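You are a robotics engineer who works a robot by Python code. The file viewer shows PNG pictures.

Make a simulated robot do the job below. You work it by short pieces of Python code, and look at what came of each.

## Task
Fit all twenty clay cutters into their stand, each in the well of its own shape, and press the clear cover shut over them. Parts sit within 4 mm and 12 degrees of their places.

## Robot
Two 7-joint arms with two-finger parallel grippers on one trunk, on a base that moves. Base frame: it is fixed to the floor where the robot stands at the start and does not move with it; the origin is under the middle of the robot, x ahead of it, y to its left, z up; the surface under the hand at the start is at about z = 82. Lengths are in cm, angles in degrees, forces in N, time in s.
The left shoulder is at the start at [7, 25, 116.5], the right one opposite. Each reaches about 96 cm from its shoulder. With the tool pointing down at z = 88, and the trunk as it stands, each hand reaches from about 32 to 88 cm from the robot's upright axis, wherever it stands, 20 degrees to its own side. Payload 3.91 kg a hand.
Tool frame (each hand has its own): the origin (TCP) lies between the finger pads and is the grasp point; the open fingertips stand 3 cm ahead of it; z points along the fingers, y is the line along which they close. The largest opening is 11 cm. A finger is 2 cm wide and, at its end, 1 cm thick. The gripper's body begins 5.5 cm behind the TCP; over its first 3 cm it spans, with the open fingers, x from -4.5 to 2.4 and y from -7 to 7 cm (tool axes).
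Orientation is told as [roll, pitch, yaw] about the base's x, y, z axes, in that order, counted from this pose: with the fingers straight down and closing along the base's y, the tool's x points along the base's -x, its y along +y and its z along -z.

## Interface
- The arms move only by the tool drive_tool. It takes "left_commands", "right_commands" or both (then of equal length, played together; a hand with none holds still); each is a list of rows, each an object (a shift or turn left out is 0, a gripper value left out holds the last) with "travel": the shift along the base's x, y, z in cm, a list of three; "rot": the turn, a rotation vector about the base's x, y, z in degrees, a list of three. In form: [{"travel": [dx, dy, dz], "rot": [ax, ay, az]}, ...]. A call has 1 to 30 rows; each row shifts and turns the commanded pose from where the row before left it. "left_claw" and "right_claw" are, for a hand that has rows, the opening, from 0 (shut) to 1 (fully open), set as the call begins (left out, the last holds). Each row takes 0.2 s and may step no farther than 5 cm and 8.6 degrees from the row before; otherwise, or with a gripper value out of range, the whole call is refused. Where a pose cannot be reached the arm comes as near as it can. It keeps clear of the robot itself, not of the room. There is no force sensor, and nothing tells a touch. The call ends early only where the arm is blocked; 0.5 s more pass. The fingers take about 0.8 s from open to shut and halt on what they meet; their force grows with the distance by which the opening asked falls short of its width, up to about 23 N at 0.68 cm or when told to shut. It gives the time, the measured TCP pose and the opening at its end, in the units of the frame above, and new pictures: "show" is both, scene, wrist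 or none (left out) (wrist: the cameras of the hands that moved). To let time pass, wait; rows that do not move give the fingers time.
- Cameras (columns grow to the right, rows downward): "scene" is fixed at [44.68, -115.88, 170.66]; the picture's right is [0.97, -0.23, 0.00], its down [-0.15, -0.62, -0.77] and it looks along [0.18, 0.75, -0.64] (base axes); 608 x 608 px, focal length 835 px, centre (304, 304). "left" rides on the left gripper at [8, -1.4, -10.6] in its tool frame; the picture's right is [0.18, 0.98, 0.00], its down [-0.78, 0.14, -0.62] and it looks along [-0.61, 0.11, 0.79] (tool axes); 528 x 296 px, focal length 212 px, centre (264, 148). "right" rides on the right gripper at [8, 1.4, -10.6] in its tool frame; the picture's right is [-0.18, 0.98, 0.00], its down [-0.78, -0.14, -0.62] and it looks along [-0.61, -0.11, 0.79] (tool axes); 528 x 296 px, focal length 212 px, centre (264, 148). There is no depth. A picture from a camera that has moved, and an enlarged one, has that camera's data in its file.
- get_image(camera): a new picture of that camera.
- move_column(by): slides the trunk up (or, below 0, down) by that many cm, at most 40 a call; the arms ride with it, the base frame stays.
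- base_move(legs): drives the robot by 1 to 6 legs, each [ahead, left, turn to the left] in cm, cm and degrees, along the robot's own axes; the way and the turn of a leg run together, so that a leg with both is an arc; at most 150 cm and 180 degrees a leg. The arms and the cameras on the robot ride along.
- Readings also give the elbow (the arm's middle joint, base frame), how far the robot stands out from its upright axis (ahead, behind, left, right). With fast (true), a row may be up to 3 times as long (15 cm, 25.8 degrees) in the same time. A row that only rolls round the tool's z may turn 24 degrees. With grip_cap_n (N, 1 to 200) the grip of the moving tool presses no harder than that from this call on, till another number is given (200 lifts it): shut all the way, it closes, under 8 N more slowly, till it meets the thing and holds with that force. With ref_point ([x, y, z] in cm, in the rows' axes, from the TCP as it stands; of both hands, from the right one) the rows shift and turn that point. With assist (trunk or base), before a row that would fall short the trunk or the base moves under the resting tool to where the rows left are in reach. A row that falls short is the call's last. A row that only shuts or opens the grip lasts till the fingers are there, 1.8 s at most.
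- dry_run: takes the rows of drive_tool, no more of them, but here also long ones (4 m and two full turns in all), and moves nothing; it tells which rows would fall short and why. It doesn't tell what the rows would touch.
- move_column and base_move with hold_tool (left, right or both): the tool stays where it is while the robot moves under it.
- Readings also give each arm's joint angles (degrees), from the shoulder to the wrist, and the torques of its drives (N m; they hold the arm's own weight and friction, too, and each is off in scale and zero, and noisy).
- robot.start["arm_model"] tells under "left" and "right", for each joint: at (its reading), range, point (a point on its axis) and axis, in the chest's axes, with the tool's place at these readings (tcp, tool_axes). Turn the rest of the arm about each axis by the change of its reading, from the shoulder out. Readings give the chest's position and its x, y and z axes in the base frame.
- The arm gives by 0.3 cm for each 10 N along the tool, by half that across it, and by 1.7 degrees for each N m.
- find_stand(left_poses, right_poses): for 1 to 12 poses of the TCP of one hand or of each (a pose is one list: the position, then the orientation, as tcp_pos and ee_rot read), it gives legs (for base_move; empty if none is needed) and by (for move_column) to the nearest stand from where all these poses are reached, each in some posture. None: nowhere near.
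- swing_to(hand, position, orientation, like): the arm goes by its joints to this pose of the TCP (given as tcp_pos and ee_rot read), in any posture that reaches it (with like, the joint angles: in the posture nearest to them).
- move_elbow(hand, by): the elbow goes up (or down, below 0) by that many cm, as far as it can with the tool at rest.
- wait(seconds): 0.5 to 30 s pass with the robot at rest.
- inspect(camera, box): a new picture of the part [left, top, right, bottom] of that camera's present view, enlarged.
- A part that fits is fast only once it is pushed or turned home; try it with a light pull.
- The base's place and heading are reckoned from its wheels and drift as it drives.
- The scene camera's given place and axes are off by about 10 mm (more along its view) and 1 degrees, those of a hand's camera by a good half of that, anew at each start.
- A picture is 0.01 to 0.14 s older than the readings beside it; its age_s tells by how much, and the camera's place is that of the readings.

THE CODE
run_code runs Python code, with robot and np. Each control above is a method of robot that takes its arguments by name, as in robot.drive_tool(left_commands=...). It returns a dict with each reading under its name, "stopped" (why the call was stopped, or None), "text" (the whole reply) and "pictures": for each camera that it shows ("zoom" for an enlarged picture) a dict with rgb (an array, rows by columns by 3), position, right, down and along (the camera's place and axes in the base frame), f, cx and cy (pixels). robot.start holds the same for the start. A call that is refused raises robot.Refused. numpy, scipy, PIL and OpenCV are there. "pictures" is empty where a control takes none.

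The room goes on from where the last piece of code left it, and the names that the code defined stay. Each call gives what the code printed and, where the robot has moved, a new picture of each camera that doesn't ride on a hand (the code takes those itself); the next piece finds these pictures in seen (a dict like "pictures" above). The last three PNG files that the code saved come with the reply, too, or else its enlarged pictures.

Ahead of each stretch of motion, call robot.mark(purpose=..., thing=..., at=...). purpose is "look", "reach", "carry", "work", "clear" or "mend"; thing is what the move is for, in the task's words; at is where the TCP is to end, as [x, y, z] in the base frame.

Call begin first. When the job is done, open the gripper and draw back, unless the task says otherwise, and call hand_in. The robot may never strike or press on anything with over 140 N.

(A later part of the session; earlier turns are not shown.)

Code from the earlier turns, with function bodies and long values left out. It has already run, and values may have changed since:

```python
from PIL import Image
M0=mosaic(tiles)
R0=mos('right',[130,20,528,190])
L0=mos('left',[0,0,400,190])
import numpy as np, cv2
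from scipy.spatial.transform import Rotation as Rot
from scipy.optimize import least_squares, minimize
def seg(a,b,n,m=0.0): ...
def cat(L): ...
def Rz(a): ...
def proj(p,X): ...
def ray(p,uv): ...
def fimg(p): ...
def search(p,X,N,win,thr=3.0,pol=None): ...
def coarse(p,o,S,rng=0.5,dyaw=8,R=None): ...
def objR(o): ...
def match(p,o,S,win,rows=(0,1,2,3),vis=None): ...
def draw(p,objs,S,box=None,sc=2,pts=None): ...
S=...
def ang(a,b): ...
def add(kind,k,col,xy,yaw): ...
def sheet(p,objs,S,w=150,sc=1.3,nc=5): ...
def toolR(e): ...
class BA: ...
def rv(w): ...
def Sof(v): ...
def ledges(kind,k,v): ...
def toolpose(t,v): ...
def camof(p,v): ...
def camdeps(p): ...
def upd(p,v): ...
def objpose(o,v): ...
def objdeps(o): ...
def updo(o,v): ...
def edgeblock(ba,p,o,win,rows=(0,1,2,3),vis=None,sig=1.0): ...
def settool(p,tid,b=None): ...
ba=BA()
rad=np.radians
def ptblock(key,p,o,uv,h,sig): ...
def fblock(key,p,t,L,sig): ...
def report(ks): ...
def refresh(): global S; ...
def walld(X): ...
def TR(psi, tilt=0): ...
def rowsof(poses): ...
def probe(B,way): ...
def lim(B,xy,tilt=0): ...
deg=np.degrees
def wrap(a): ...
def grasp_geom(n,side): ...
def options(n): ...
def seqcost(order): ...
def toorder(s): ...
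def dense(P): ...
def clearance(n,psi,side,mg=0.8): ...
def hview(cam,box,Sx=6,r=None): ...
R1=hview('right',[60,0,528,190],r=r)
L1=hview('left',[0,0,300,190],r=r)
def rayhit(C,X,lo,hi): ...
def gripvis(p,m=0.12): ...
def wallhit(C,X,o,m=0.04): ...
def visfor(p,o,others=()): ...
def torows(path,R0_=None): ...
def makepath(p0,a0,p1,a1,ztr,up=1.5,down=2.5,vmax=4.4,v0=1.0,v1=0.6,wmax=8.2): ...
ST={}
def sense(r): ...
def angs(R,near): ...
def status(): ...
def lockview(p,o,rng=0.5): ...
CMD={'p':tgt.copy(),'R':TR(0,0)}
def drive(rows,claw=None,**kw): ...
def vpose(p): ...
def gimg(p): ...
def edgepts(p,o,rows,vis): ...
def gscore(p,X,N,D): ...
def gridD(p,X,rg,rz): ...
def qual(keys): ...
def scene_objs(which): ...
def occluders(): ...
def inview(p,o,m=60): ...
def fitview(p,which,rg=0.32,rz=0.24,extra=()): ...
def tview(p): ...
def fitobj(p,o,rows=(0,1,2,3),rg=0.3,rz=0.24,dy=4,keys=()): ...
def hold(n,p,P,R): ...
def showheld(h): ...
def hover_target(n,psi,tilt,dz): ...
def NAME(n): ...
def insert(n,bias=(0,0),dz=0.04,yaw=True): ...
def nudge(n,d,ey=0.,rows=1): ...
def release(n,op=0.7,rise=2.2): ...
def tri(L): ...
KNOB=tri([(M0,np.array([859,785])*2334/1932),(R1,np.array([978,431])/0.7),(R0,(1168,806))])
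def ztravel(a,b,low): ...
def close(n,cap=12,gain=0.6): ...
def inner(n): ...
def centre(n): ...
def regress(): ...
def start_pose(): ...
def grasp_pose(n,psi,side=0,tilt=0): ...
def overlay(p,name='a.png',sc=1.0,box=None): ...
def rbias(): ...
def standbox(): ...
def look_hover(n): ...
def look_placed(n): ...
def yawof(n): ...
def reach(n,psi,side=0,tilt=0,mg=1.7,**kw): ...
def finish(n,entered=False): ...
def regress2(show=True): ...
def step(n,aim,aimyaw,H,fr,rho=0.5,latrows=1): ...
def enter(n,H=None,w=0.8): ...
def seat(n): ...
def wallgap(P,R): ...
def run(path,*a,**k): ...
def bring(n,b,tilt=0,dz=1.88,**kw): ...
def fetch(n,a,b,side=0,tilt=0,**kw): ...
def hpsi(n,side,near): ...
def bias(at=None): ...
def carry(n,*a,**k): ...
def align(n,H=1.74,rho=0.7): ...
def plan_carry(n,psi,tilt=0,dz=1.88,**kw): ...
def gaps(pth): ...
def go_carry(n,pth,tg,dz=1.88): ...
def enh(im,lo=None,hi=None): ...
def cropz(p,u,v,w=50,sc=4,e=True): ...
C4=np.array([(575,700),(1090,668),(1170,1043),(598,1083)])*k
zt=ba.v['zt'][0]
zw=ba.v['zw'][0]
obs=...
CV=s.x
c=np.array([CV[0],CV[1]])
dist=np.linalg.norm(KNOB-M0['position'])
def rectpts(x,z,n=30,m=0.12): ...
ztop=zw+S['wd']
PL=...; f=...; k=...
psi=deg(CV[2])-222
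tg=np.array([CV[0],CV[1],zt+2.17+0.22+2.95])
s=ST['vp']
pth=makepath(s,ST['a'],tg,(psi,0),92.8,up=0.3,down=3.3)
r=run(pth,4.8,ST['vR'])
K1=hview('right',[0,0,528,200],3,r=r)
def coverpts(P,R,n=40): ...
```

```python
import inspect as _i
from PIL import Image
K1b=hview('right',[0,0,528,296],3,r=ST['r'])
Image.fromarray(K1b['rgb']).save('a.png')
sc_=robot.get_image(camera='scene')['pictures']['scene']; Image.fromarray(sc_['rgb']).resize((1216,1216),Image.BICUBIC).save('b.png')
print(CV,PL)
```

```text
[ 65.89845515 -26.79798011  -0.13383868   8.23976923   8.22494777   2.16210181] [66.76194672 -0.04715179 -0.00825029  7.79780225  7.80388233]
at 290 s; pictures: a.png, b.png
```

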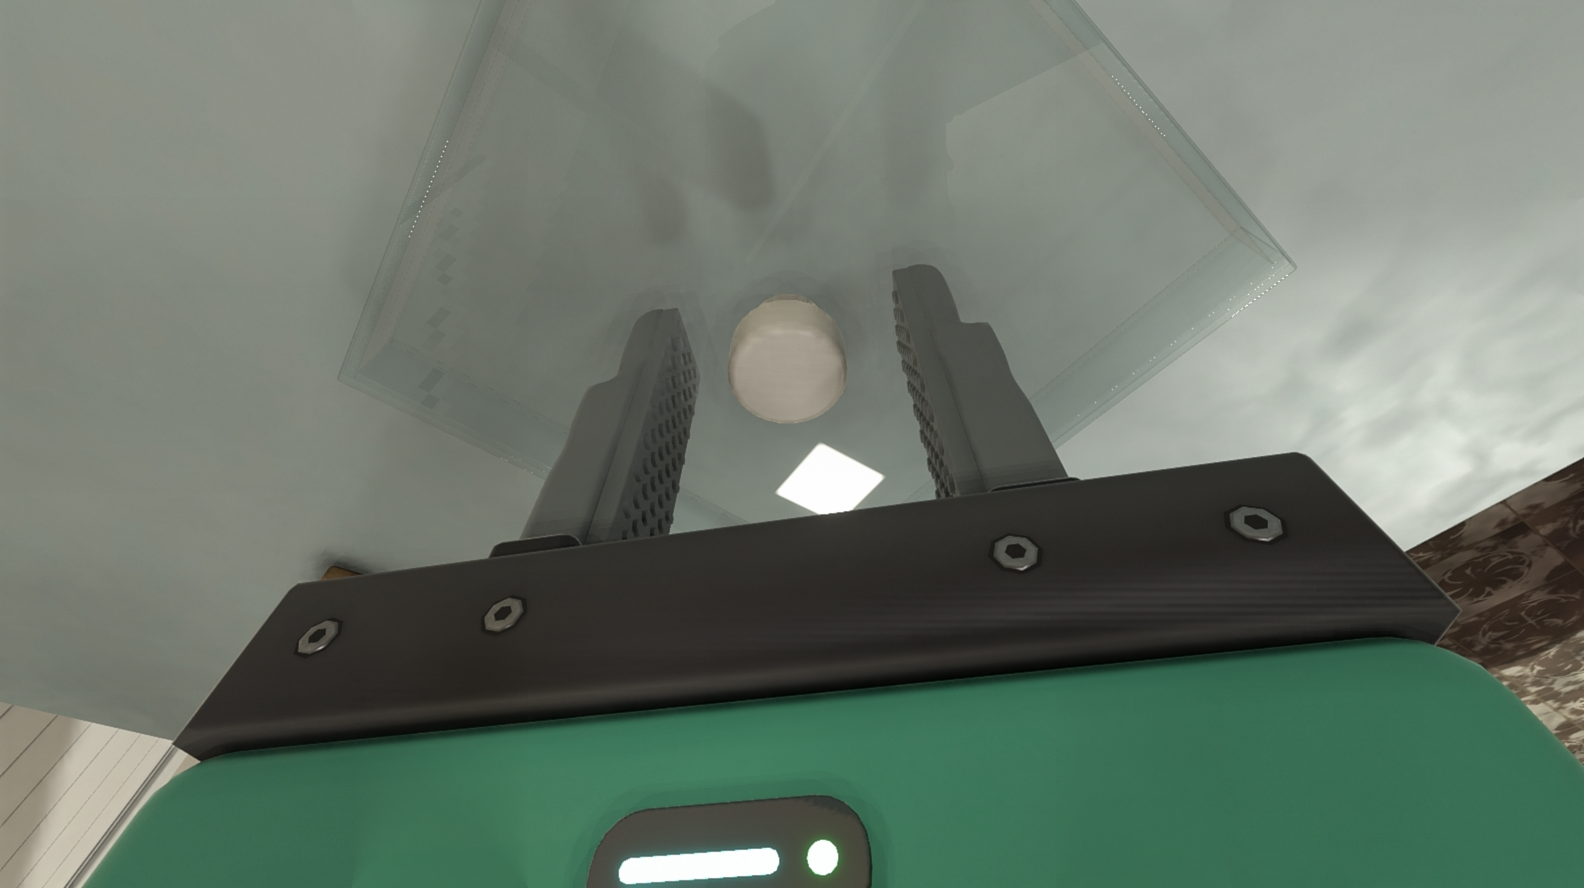

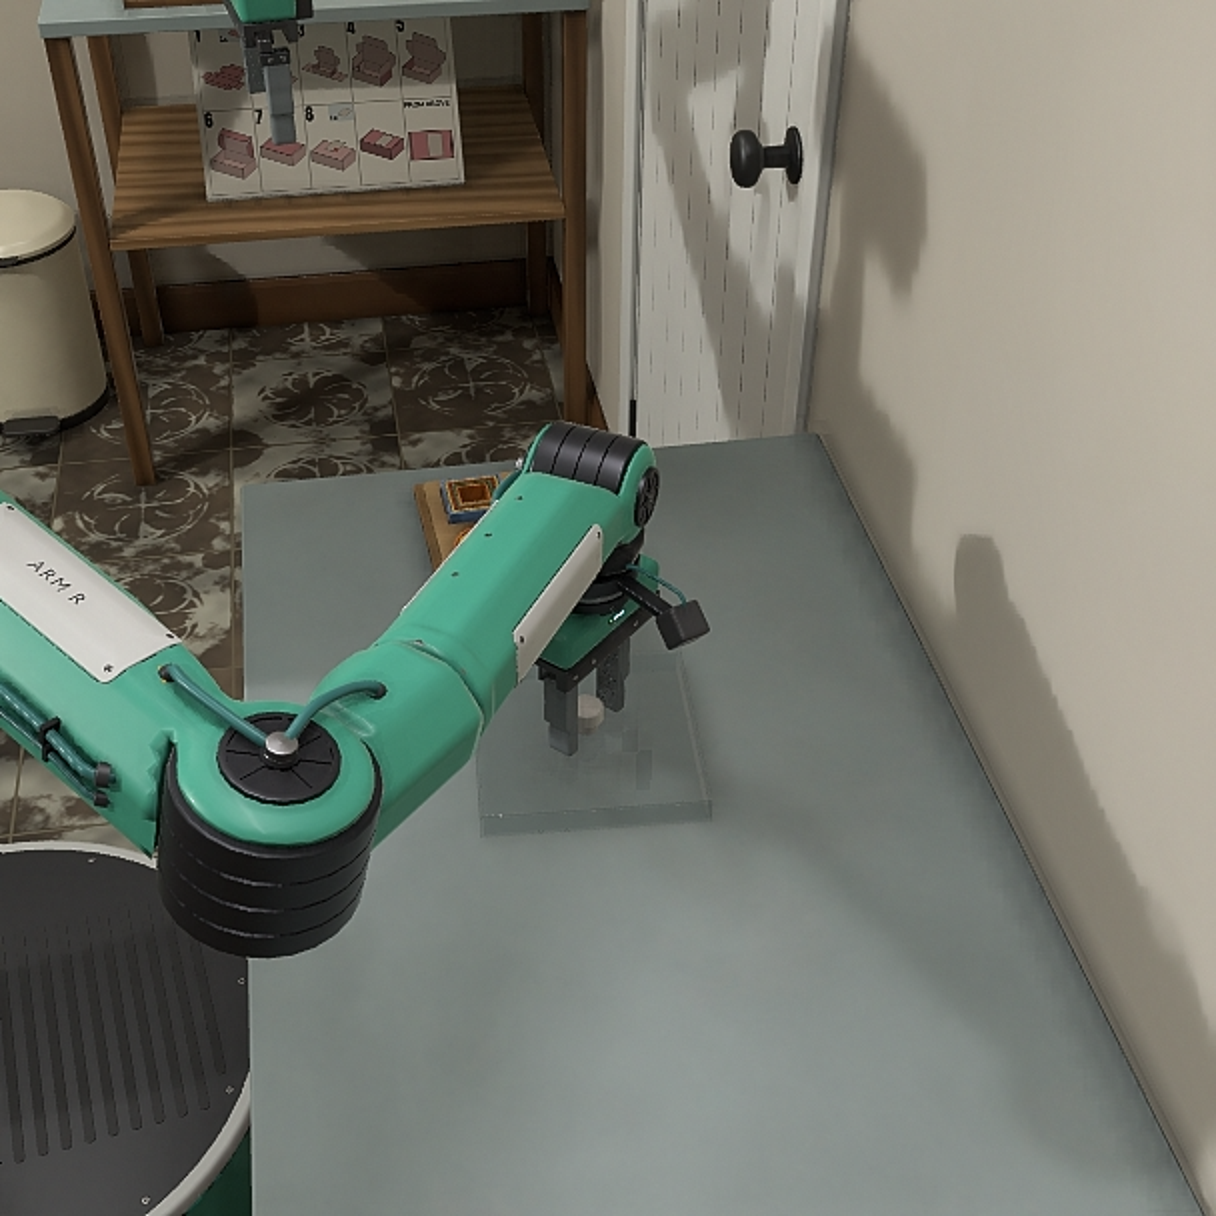

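```python
robot.mark(purpose='reach',thing='clear cover',at=[65.9,-26.8,87.4])
r=drive([{}],0.0,grip_cap_n=200); status()
K2=hview('right',[0,0,528,200],6,r=ST['r'])
im=cv2.resize(K2['rgb'],None,fx=0.5,fy=0.5,interpolation=cv2.INTER_AREA)
Image.fromarray(enh(im,70,190)).save('a.png')
print(ST['r']['text'][:600])
```

```text
t 291.4 stopped None tcp [ 65.86 -26.95  87.56] psi/tilt/roll [-229.5     0.45   -0.14] gw 2.45 q [69.7, 60.7, -80.0, 110.1, -101.7, 85.7, 104.5]
clock: 291.4
left_tcp_pos: [50.8, 33.63, 110.59]
left_ee_rot: [0.1, 0.0, 6.0]
left_grip_width: 11.0
left_joint angles: [101.7, 65.0, -81.0, 124.6, -74.6, 103.1, -118.3]
left_joint torques: [17.76, -2.86, 8.33, -2.73, 0.07, 0.03, -0.23]
left_elbow: [28.37, 62.39, 120.85]
right_tcp_pos: [65.86, -26.97, 87.46]
right_ee_rot: [-0.2, -0.5, 130.4]
right_grip_width: 2.45
right_joint angles: [69.7, 60.7, -80.0, 110.1, -101.7, 85.7, 104.5]
right_joint torques: [11.63, 5.35, 6.86, 2.04, 0.09, -0.13, 0.12]
right_elbow: [42.61, -56.19, 109.7]
right joints allow a turn about the tool's z of: [70.0, -270.0]
at 291 s; pictures: scene, a.png
```

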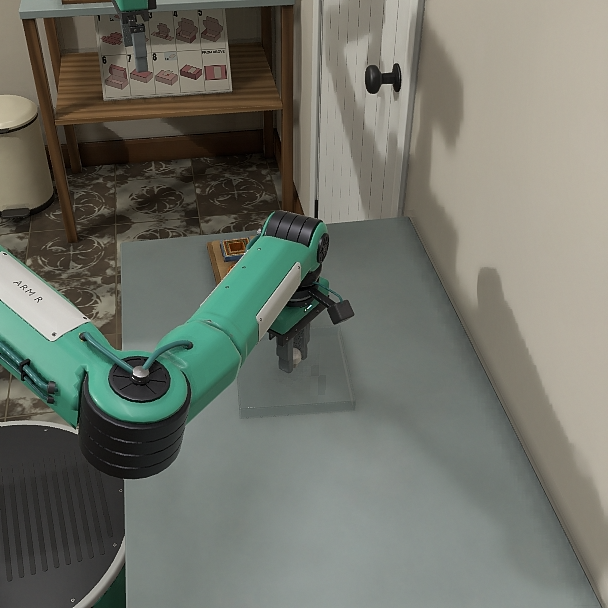

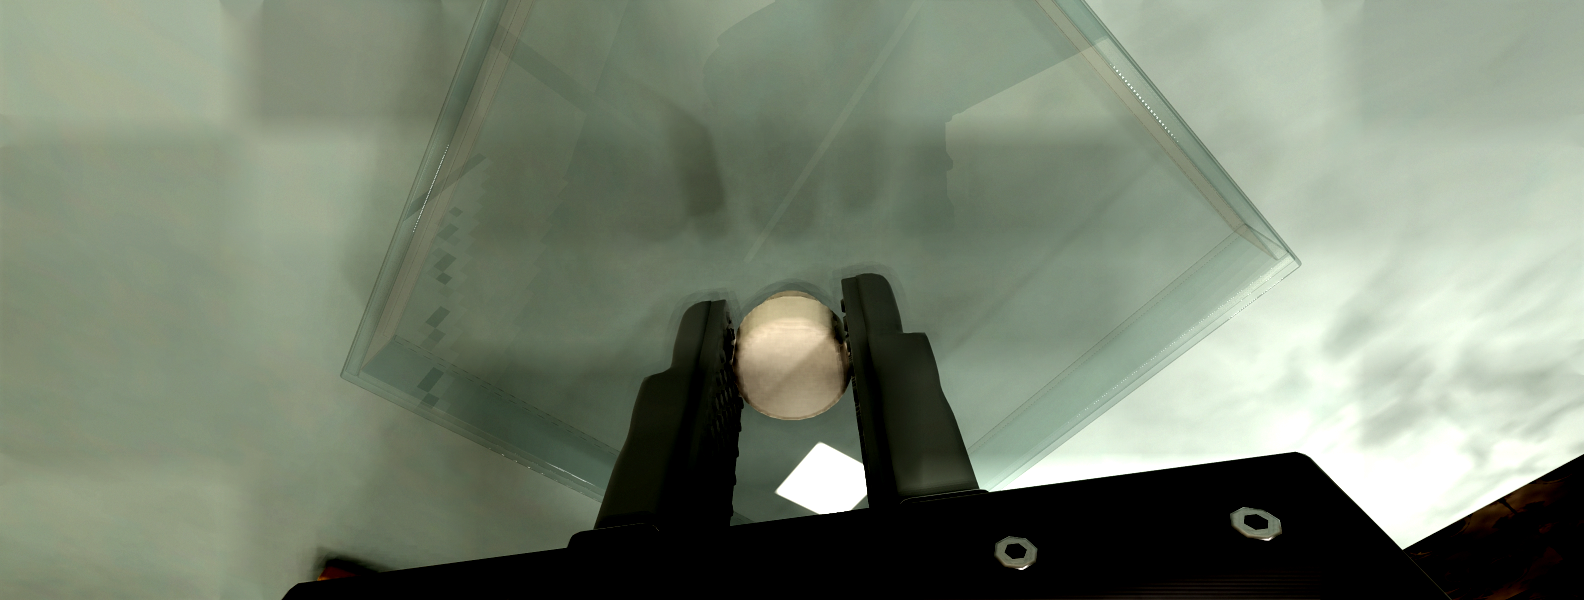

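```python
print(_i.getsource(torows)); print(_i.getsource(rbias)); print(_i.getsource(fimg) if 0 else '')
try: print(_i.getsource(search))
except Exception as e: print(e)
upd(K2,ba.v); Pt,Rt=toolpose(K2,ba.v); print(Pt,angs(Rt,-229))
def covR(y): return Rz(y)
def showcov(p,P,R,centers,name='a.png',w=130,sc=2,lo=None,hi=None):
    uv=proj(p,coverpts(P,R,60)); tiles=[]
    for (u,v) in centers:
        u=int(np.clip(u,w,p['rgb'].shape[1]-w)); v=int(np.clip(v,w,p['rgb'].shape[0]-w))
        im=enh(p['rgb'][v-w:v+w,u-w:u+w]); im=cv2.resize(im,None,fx=sc,fy=sc,interpolation=cv2.INTER_CUBIC); raw=im.copy()
        n=len(uv)//3
        for j,(a,b) in enumerate(uv):
            x,y=(a-u+w)*sc,(b-v+w)*sc
            if 0<=x<2*w*sc and 0<=y<2*w*sc: cv2.circle(im,(int(x),int(y)),2,[(255,0,0),(0,0,255),(255,0,255)][j//n],-1)
        tiles.append(np.vstack([raw,im]))
    Image.fromarray(np.hstack(tiles)).save(name)
P0=np.r_[CV[:2],zt]; R0=Rz(CV[2])
showcov(K2,P0,R0,[(760,700),(2520,520),(960,130)])
```

```text
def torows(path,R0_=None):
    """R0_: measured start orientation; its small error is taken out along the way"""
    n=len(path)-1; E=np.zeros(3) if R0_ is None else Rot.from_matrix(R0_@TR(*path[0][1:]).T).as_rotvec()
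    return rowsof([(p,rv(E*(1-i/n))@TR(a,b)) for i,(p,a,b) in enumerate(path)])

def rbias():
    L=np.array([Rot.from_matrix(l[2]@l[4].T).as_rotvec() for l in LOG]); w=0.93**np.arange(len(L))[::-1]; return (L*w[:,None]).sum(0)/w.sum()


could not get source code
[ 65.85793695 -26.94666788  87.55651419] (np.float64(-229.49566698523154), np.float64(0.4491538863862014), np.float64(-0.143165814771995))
at 291 s; pictures: a.png
```

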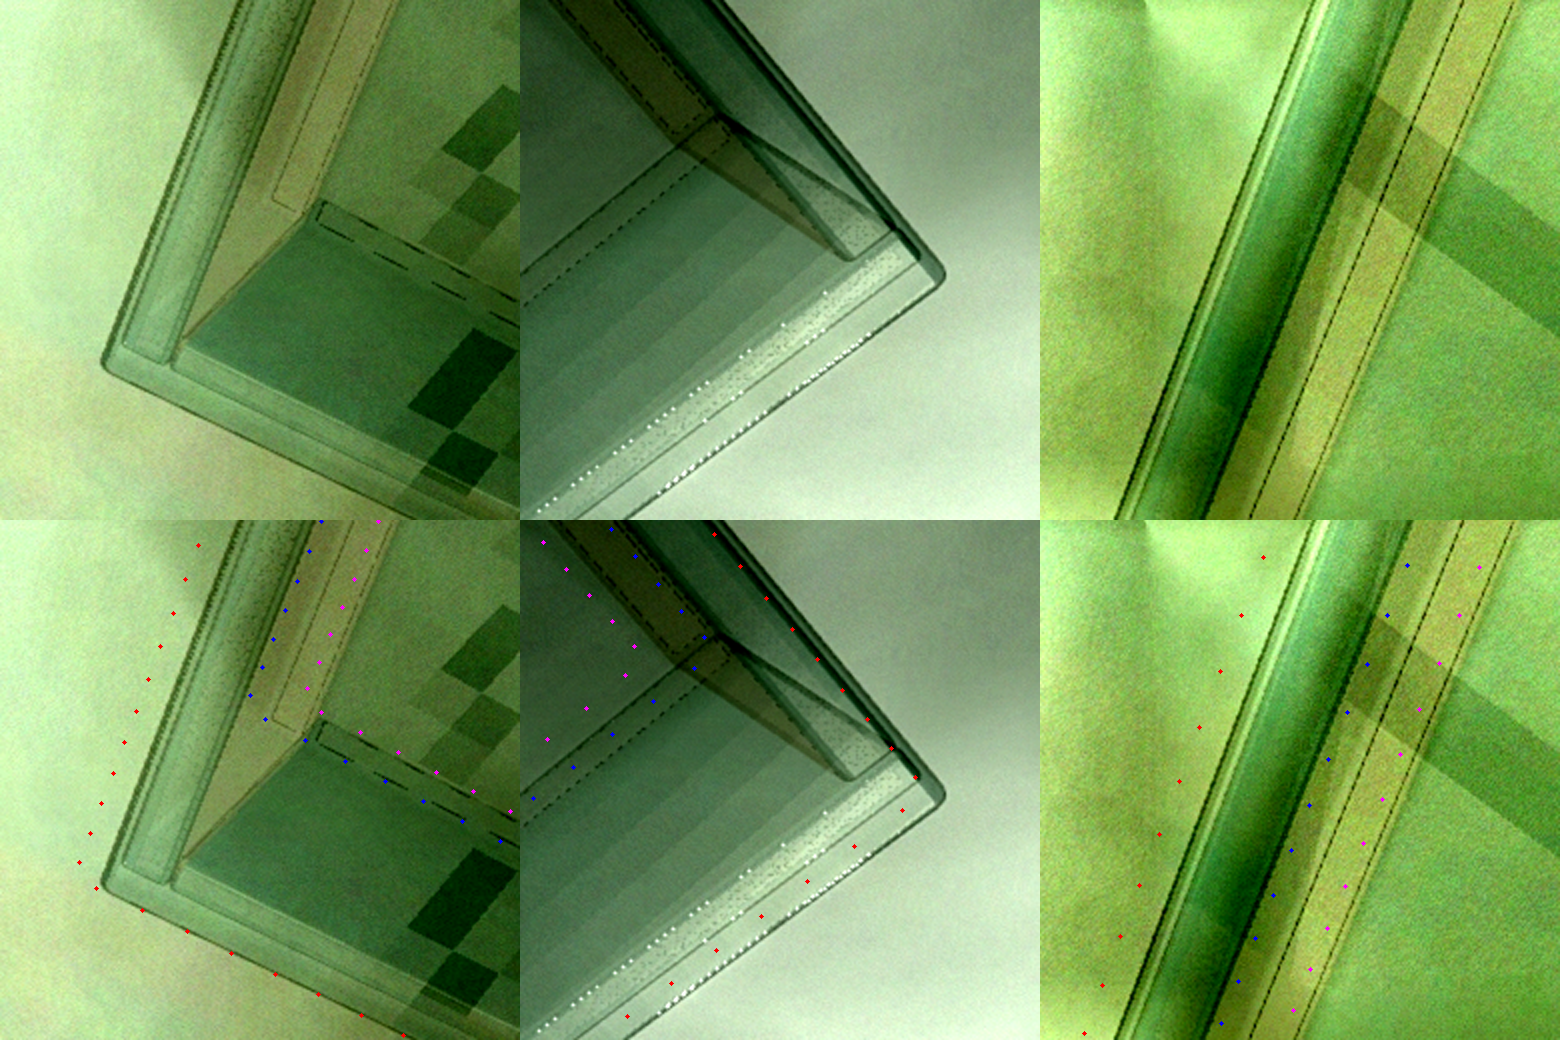

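```python
def strip(p,P,R,side,z,d0=7.2,d1=8.9,res=0.01,s0=-8.8,s1=8.8,sres=0.02):
    """rectified strip along a side; rows: distance from the centre, columns: along the side"""
    Z=Rz(side*np.pi/2); d=np.arange(d0,d1,res); s=np.arange(s0,s1,sres)
    D,S_=np.meshgrid(d,s,indexing='ij'); X=np.stack([D,S_,np.full_like(D,z)],-1)@Z.T@R.T+P
    uv=proj(p,X).astype(np.float32)
    im=cv2.remap(p['rgb'].astype(np.float32),uv[...,0]-0.5,uv[...,1]-0.5,cv2.INTER_LINEAR,borderValue=(0,0,0))
    ok=(uv[...,0]>2)&(uv[...,0]<p['rgb'].shape[1]-2)&(uv[...,1]>2)&(uv[...,1]<p['rgb'].shape[0]-2)&gripvis(p)(X.reshape(-1,3)).reshape(D.shape)
    return im,ok,d,s
def showstrips(p,P,R,z,name='a.png',marks=(7.93,8.23),**k):
    T=[]
    for sd in range(4):
        im,ok,d,s=strip(p,P,R,sd,z,**k); g=im.mean(2); b=cv2.GaussianBlur(g*ok,(0,0),20)/np.maximum(cv2.GaussianBlur(ok*1.0,(0,0),20),1e-3)
        h=np.clip(128+(cv2.blur(g,(5,1))-b)/np.maximum(b,20)*900,0,255)*ok; h=np.repeat(h[...,None],3,2).astype(np.uint8)
        for m in marks:
            i=int(round((m-d[0])/(d[1]-d[0]))); h[i,::20]=(255,0,0); h[i,1::20]=(255,0,0)
        T.append(h); T.append(np.full((4,h.shape[1],3),(0,0,255),np.uint8))
    Image.fromarray(cv2.resize(np.vstack(T),None,fx=1.6,fy=1.6,interpolation=cv2.INTER_CUBIC)).save(name)
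showstrips(K2,P0,R0,2.16,'a.png'); showstrips(K2,P0,R0,0.0,'b.png')
print(R0.T@(K2['position']-P0))
```

```text
[ 4.41797084 -5.9104897  15.85978496]
at 291 s; pictures: a.png, b.png
```

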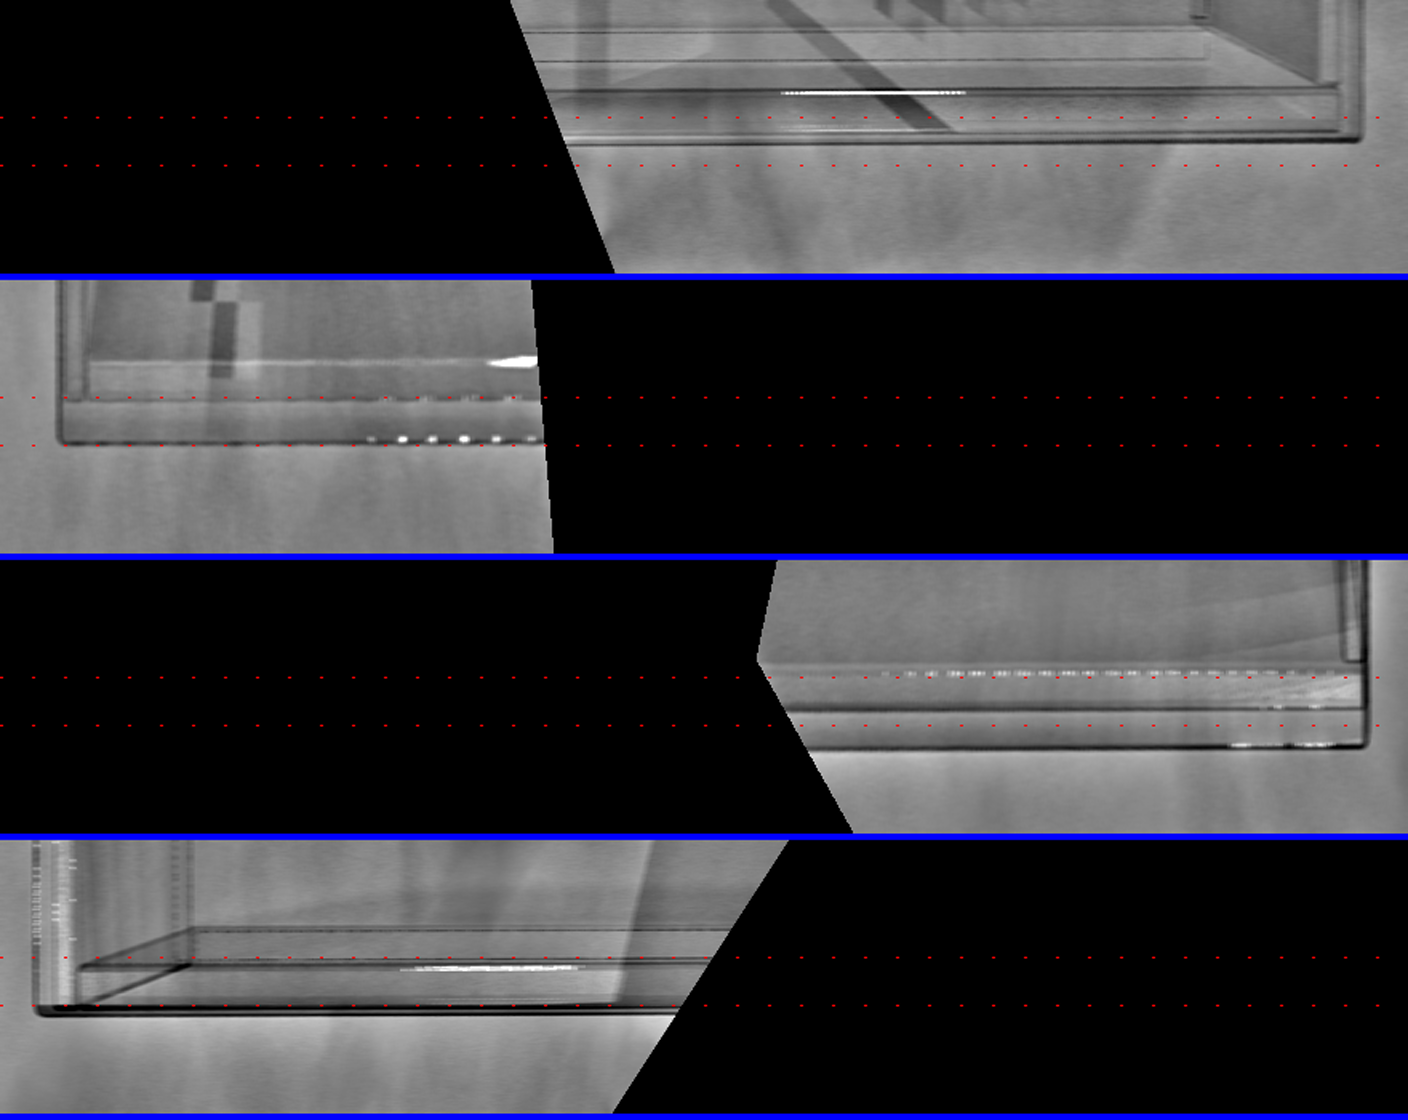

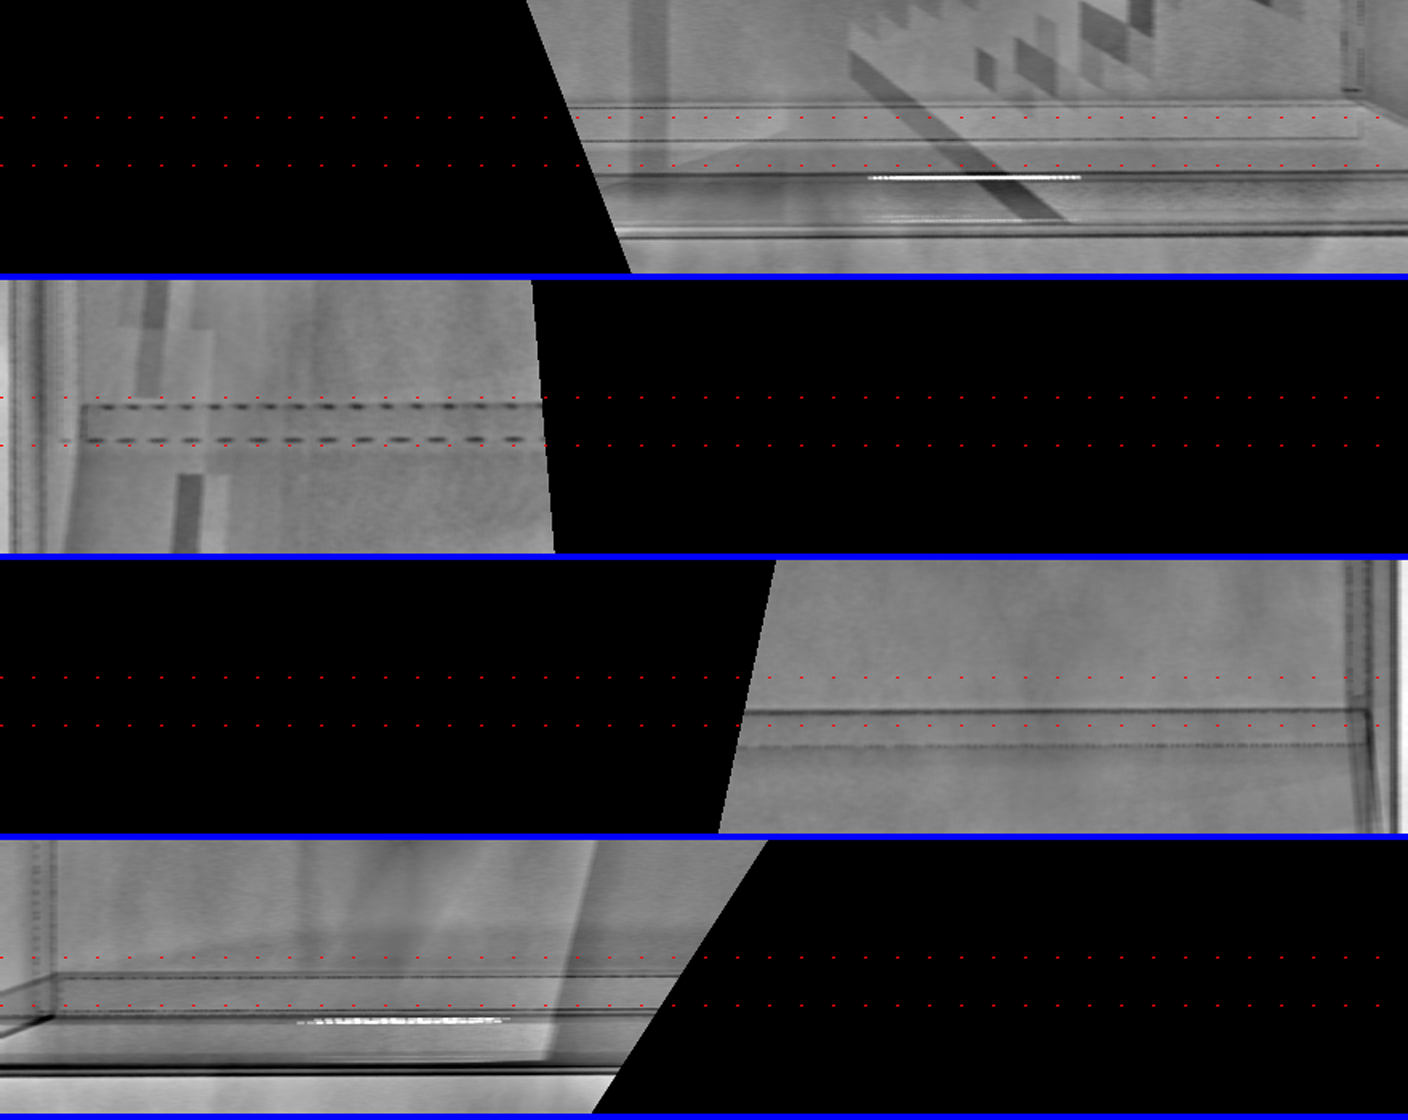

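```python
from scipy.optimize import least_squares
from scipy.ndimage import gaussian_filter1d as g1
def linepts(p,P,R,side,z,dc,win,smax=7.7,L=0.9,sg=1.2,thr=0.004):
    """dark thin line near distance dc in plane z: returns image points"""
    im,ok,d,s=strip(p,P,R,side,z,d0=dc-win-0.1,d1=dc+win+0.1,res=0.005,s0=-smax,s1=smax); g=np.log(im.mean(2)+5); out=[]
    n=int(L/0.02)
    for i in range(0,len(s)-n+1,n):
        if not ok[:,i:i+n].all(): continue
        pr=np.percentile(g[:,i:i+n],35,axis=1); c=g1(pr,2*sg,order=2)*(2*sg)**2
        k=np.abs(d-dc)<=win; j=np.where(k)[0][c[k].argmax()]
        if c[j]<thr or c[j]<c[j-1] or c[j]<c[j+1]: continue
        dd=d[j]+0.005*0.5*(c[j-1]-c[j+1])/(c[j-1]-2*c[j]+c[j+1])
        out.append(proj(p,R@Rz(side*np.pi/2)@[dd,s[i:i+n].mean(),z]+P))
    return np.array(out).reshape(-1,2)
def sided(p,P,R,side,z,uv):
    dr=ray(p,uv)@R; C=R.T@(p['position']-P); X=C+dr*((z-C[2])/dr[:,2])[:,None]; return X@Rz(side*np.pi/2)
P1=P0+R0@[-0.137,-0.031,0]; obs=[]
for sd in range(4):
    for nm,z,dc in (('top',2.16,8.245),('in',0,8.015),('out',0,8.225)):
        uv=linepts(K2,P1,R0,sd,z,dc,0.035 if (sd==3 or sd==0) else 0.05)
        q=sided(K2,P1,R0,sd,z,uv); print(sd,nm,q[:,0].round(3)); obs.append((sd,nm,uv))
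def res(x):
    P=P1+x[:3]; R=rv(x[3:6])@R0; h,ai,ao=x[6:9]; o=[]
    for sd,nm,uv in obs:
        if len(uv): o.append(sided(K2,P,R,sd,h if nm=='top' else 0,uv)[:,0]-{'top':8.24,'in':ai,'out':ao}[nm])
    return np.r_[np.concatenate(o),(h-2.16)*0.1]
f=least_squares(res,[0,0,0,0,0,0,2.16,8.0,8.22],loss='soft_l1',f_scale=0.01); print(f.x[:3],deg(f.x[3:6]),f.x[6:],res(f.x).std())
Pc=P1+f.x[:3]; Rc=rv(f.x[3:6])@R0
HC=dict(p=Rt.T@(Pc-Pt),R=Rt.T@Rc); print(HC['p'],Pc,deg(Rot.from_matrix(Rc).as_rotvec()))
```

```text
0 top [8.236 8.234 8.233 8.23  8.228 8.225 8.223 8.219 8.216 8.214]
0 in [8.008 8.006 8.005 8.003 8.001 8.    7.998 7.997 7.995 7.994]
0 out [8.214 8.212 8.21  8.209 8.207 8.205 8.204 8.202 8.201 8.199]
1 top [8.247 8.247 8.244 8.243 8.241 8.24 ]
1 in [8.021 8.019 8.016 8.015 8.016 8.011]
1 out [8.23  8.229 8.228 8.225 8.225 8.222]
2 top [8.238 8.236 8.235 8.233 8.231 8.232]
2 in [8.012 8.01  8.006 8.005 8.003 8.001 7.999]
2 out [8.227 8.225 8.224 8.221 8.218 8.218 8.218]
3 top [8.215 8.26  8.259 8.257 8.256 8.254 8.253 8.251]
3 in [8.028 8.026 8.025 8.024 8.022 8.02  8.019 8.017]
3 out [8.233 8.232 8.23  8.228 8.227 8.225 8.224]
[-0.00737679 -0.00541835  0.0057791 ] [-0.00137743 -0.02500075  0.09749612] [2.15266484 8.00799947 8.21680513] 0.005186800597087801
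[-0.12563758  0.00997379  5.50953634] [ 65.75116693 -26.81584002  82.04812429] [ 0.00029766 -0.02505512 -7.57089515]
at 291 s; pictures: none, as the robot has not moved
```

```python
def covtarget(zb):
    R=Rz(PL[2])@HC['R'].T; return np.r_[PL[:2],zb]-R@HC['p'],R
Pg,Rg=covtarget(83.98); b=bias(Pg); print(Pg,angs(Rg,-222),b,deg(rbias()))
Rcmd=rv(rbias())@Rg; E=Rot.from_matrix(Rcmd@CMD['R'].T).as_rotvec(); print(deg(E))
pa=makepath(CMD['p'],(0,0),Pg+b,(1,0),92.0,up=1.5,down=1.8,vmax=3.6,v0=0.7,v1=0.5)
poses=[(p,rv(E*a)@CMD['R']) for p,a,_ in pa]; rows=rowsof(poses)
for p,R in poses: print(p.round(2),'bottom',round(p[2]-5.51,2))
g=min(min(v for kk,v in wallgap(p_,R_).items() if kk!='bbox') for p_,R_ in poses); print('wall',g)
d=robot.dry_run(right_commands=rows)['text']; print(d[:200])
assert 'every row' in d and g>1.5 and len(rows)<=30
robot.mark(purpose='carry',thing='clear cover',at=[float(x) for x in Pg.round(2)])
r=drive(rows); ST['a']=(angs(Rg,-222)[0],0.0); status()
K3=hview('right',[0,0,528,200],6,r=ST['r'])
Image.fromarray(cv2.resize(K3['rgb'],None,fx=0.5,fy=0.5,interpolation=cv2.INTER_AREA)).save('a.png')
```

```text
[66.8864662  -0.16361574 89.48833968] (np.float64(-222.39751898779923), np.float64(0.46642367278920666), np.float64(-0.12503626846757973)) [ 0.02734845 -0.09741543 -0.09214379] [ 0.00653676 -0.13914199 -0.15585514]
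[0.41391461 0.254117   7.25035501]
[ 65.96 -27.04  87.36] bottom 81.85
[ 65.96 -27.04  88.49] bottom 82.98
[ 65.98 -26.48  90.39] bottom 84.88
[ 66.07 -23.88  91.66] bottom 86.15
[ 66.19 -20.47  92.  ] bottom 86.49
[ 66.32 -17.03  92.  ] bottom 86.49
[ 66.44 -13.6   92.  ] bottom 86.49
[ 66.56 -10.16  92.  ] bottom 86.49
[66.68 -6.93 92.  ] bottom 86.49
[66.77 -4.2  91.95] bottom 86.44
[66.85 -1.97 91.79] bottom 86.28
[66.91 -0.32 91.34] bottom 85.83
[66.91 -0.26 90.13] bottom 84.62
[66.91 -0.26 89.4 ] bottom 83.89
wall 21.3
every row is in reach
t 295.0 stopped None tcp [66.7  -0.03 89.59] psi/tilt/roll [-222.3     0.77   -0.28] gw 2.45 q [75.9, 25.5, -83.0, 98.2, -102.1, 92.0, 119.9]
at 295 s; pictures: scene, a.png
```

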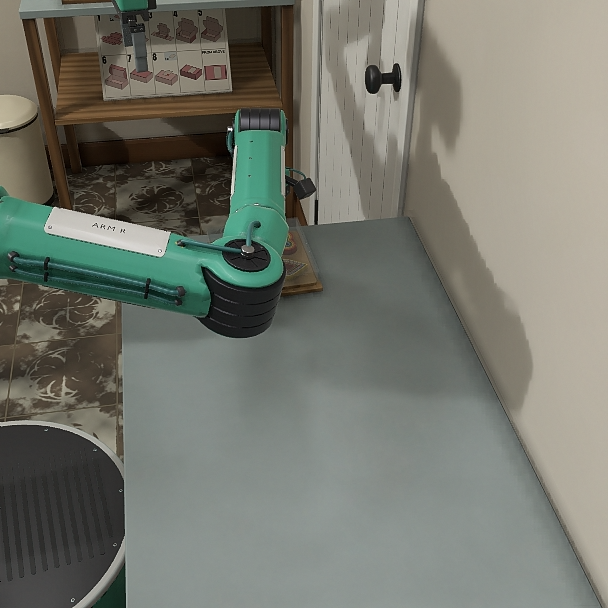

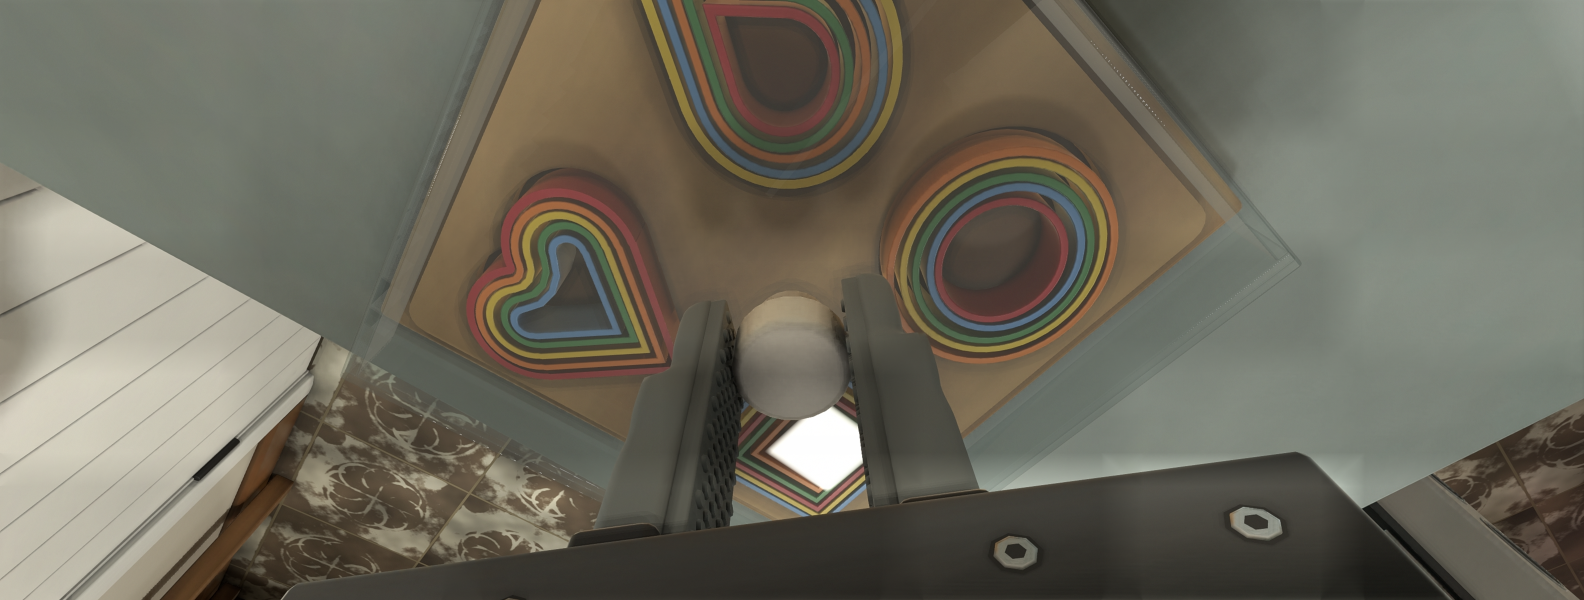

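```python
fitview(K3,'stand'); vpose(K3)
def covpose(p):
    upd(p,ba.v); P,R=toolpose(p,ba.v); return P+R@HC['p'],R@HC['R']
def covrep(p):
    P,R=covpose(p); e=Rz(PL[2]).T@(P-[PL[0],PL[1],0]); print('cover offset',e.round(3),'rot',deg(Rot.from_matrix(Rz(PL[2]).T@R).as_rotvec()).round(2)); return P,R
Pc,Rc=covrep(K3)
for sd in range(4):
    uv=linepts(K3,Pc,Rc,sd,2.153,8.24,0.05,thr=0.002); print(sd,sided(K3,Pc,Rc,sd,2.153,uv)[:,0].round(3))
showstrips(K3,Pc,Rc,2.153,'a.png',marks=(8.24,))
showstrips(K3,np.r_[PL[:2],83.62],Rz(PL[2]),0,'b.png',marks=(7.80,),d0=7.0,d1=8.7)
```

```text
view V135 score 0.78 {'w_c': '4/13', 'w_h': '3/22', 'Pc4': '63/118', 'Pc3': '78/114', 'Pc2': '65/107', 'Pc1': '68/105', 'Pc0': '67/96', 'Ps4': '37/54', 'Ps3': '27/44', 'Ps2': '14/30', 'Ps1': '7/13', 'Ps0': '5/7', 'Ph4': '120/140', 'Ph3': '95/138', 'Ph2': '112/130', 'Ph1': '99/122', 'Ph0': '74/109', 'Pd4': '72/119', 'Pd3': '73/101', 'Pd2': '45/89', 'Pd1': '47/84', 'Pd0': '42/79'} sd [0.003 0.003 0.003]
 vis [66.75 -0.1  89.45] | cmd-vis [ 0.17 -0.16 -0.05] [-0.21 -0.34 -0.32] | cam-vis [-0.05  0.07  0.14] [ 0.1  -0.08 -0.07] | read-vis [-0.03  0.08  0.03] [-0.08 -0.01 -0.07]
cover offset [-0.16   0.082 83.94 ] rot [0.22 0.2  0.17]
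0 [8.243 8.243 8.242 8.24  8.239 8.237 8.235 8.228 8.225 8.224]
1 [8.264 8.269 8.266 8.265 8.253 8.254]
2 [8.24  8.239 8.239 8.239 8.239 8.239]
3 [8.199 8.2   8.244 8.241 8.237 8.229 8.268 8.267]
at 295 s; pictures: a.png, b.png
```

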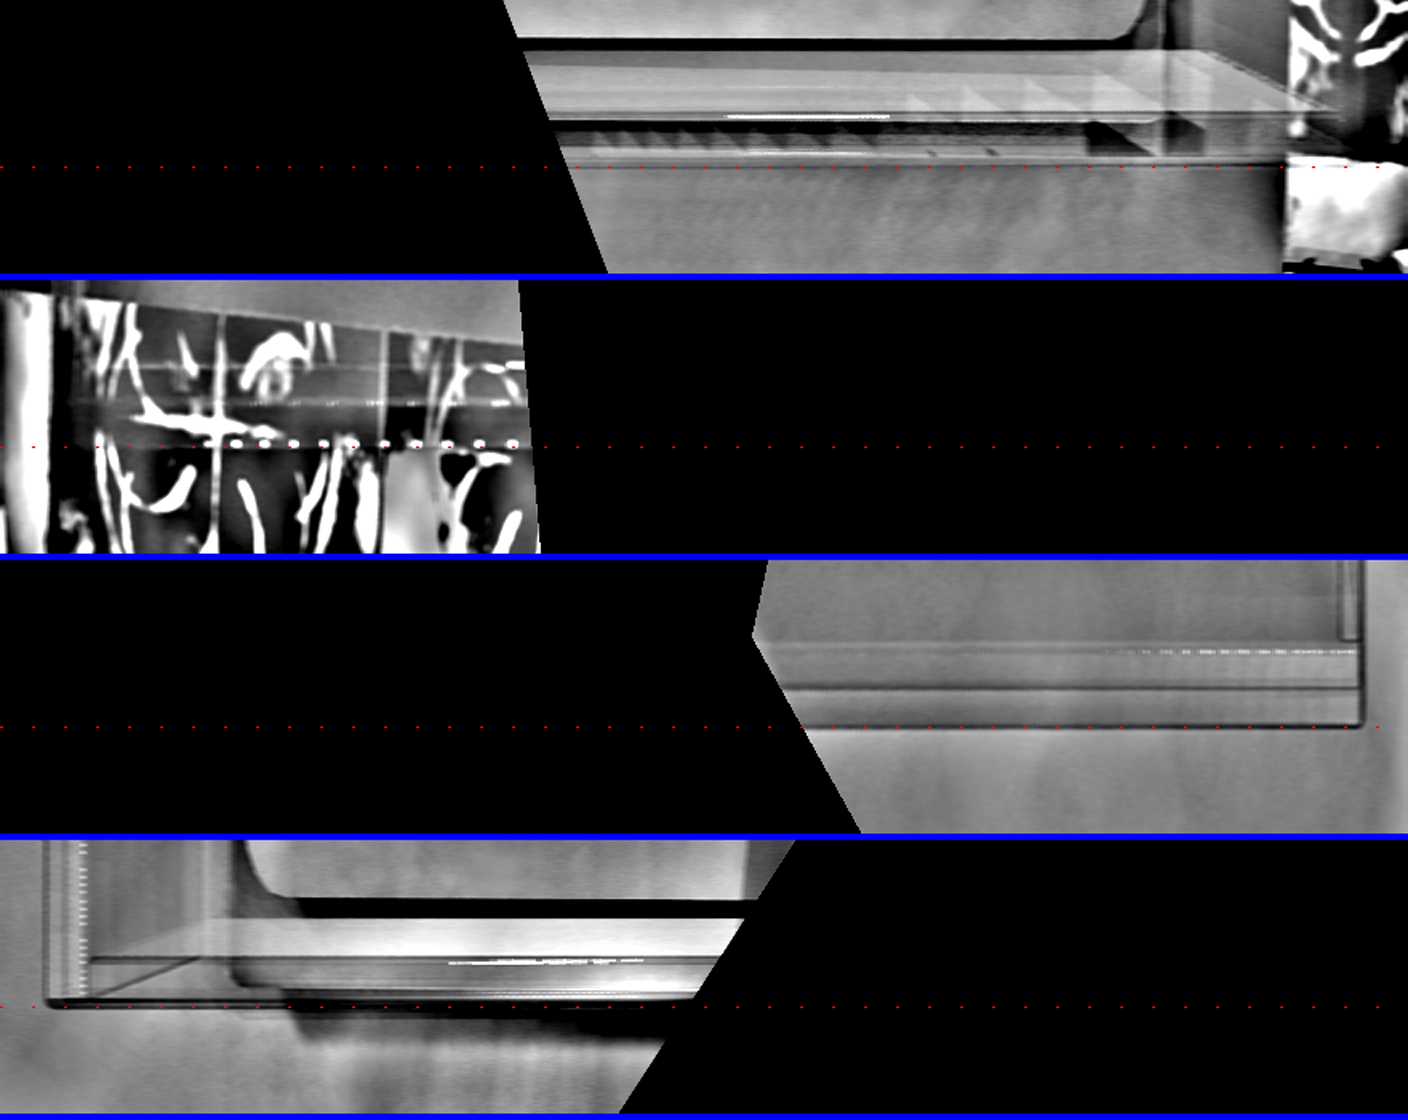

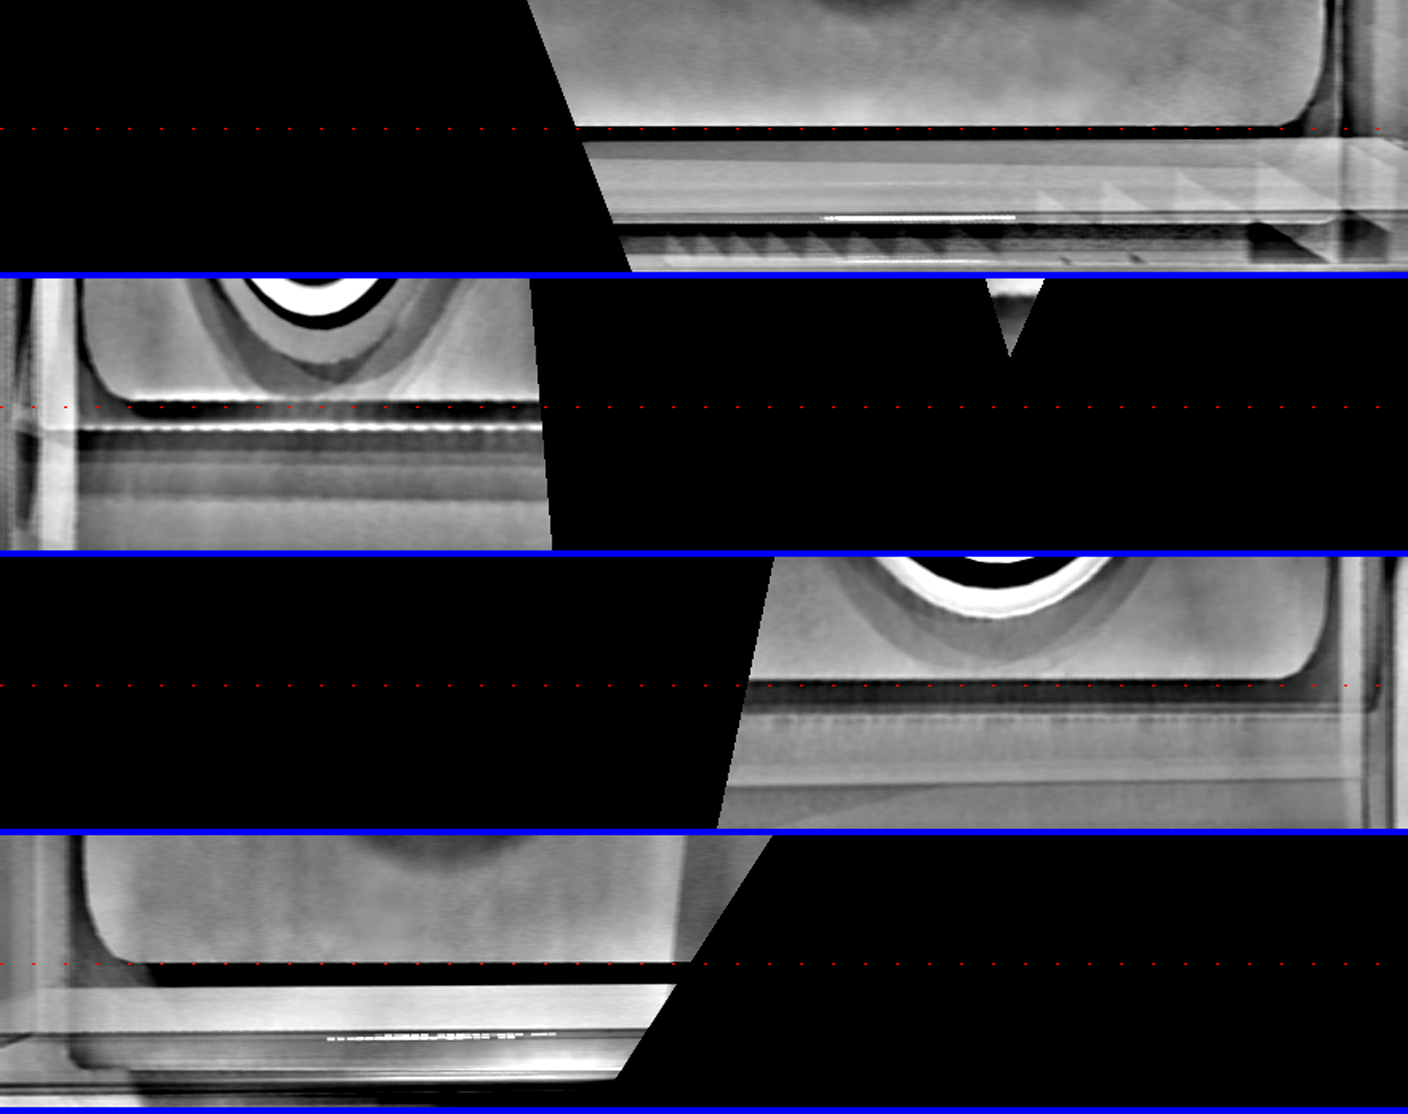

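```python
PL2=PL.copy(); PL2[0]+=0.01; PL2[1]-=0.015; PL=PL2
Pg,Rg=covtarget(83.80); dp=Pg-ST['vp']; dr=deg(Rot.from_matrix(Rg@ST['vR'].T).as_rotvec()); print(dp,dr)
robot.mark(purpose='carry',thing='clear cover',at=[float(x) for x in covtarget(83.03)[0].round(2)])
r=drive([{'travel':[float(x) for x in dp/2],'rot':[float(x) for x in dr/2]}]*2); status()
K4=hview('right',[0,0,528,200],6,r=ST['r']); fitview(K4,'stand'); vpose(K4); Pc,Rc=covrep(K4)
for sd in range(4):
    uv=linepts(K4,Pc,Rc,sd,2.153,8.24,0.05,thr=0.002); print(sd,sided(K4,Pc,Rc,sd,2.153,uv)[:,0].round(3))
showstrips(K4,np.r_[PL[:2],83.62],Rz(PL[2]),0,'a.png',marks=(7.775,),d0=7.0,d1=8.7)
```

```text
[ 0.14990425 -0.07712108 -0.13865391] [-0.2203166  -0.19948991 -0.16731821]
t 295.8 stopped None tcp [66.9  -0.09 89.45] psi/tilt/roll [-222.79    0.34   -0.35] gw 2.45 q [76.0, 25.5, -83.1, 98.1, -102.5, 91.9, 120.3]
 view V136 score 0.79 {'w_c': '2/12', 'w_h': '5/22', 'Pc4': '63/116', 'Pc3': '76/110', 'Pc2': '73/104', 'Pc1': '71/101', 'Pc0': '70/97', 'Ps4': '32/53', 'Ps3': '21/46', 'Ps2': '14/25', 'Ps1': '8/16', 'Ps0': '4/7', 'Ph4': '119/139', 'Ph3': '89/131', 'Ph2': '107/123', 'Ph1': '98/116', 'Ph0': '70/102', 'Pd4': '62/120', 'Pd3': '95/136', 'Pd2': '49/96', 'Pd1': '50/90', 'Pd0': '48/84'} sd [0.003 0.003 0.003]
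 vis [66.93 -0.21 89.39] | cmd-vis [ 0.13 -0.13 -0.13] [-0.22 -0.09  0.02] | cam-vis [-0.03  0.12  0.06] [ 0.07  0.   -0.05] | read-vis [-0.06 -0.04  0.17] [ 0.01  0.01 -0.06]
cover offset [ 0.058 -0.031 83.881] rot [ 0.01 -0.25 -0.34]
0 [8.243 8.243 8.241 8.24  8.239 8.236 8.234 8.229 8.226 8.224]
1 [8.264 8.239 8.266 8.262 8.267]
2 [8.239 8.239 8.24  8.238 8.239 8.239]
3 [8.199 8.2   8.201 8.246 8.242 8.237 8.224 8.22 ]
at 296 s; pictures: scene, a.png
```

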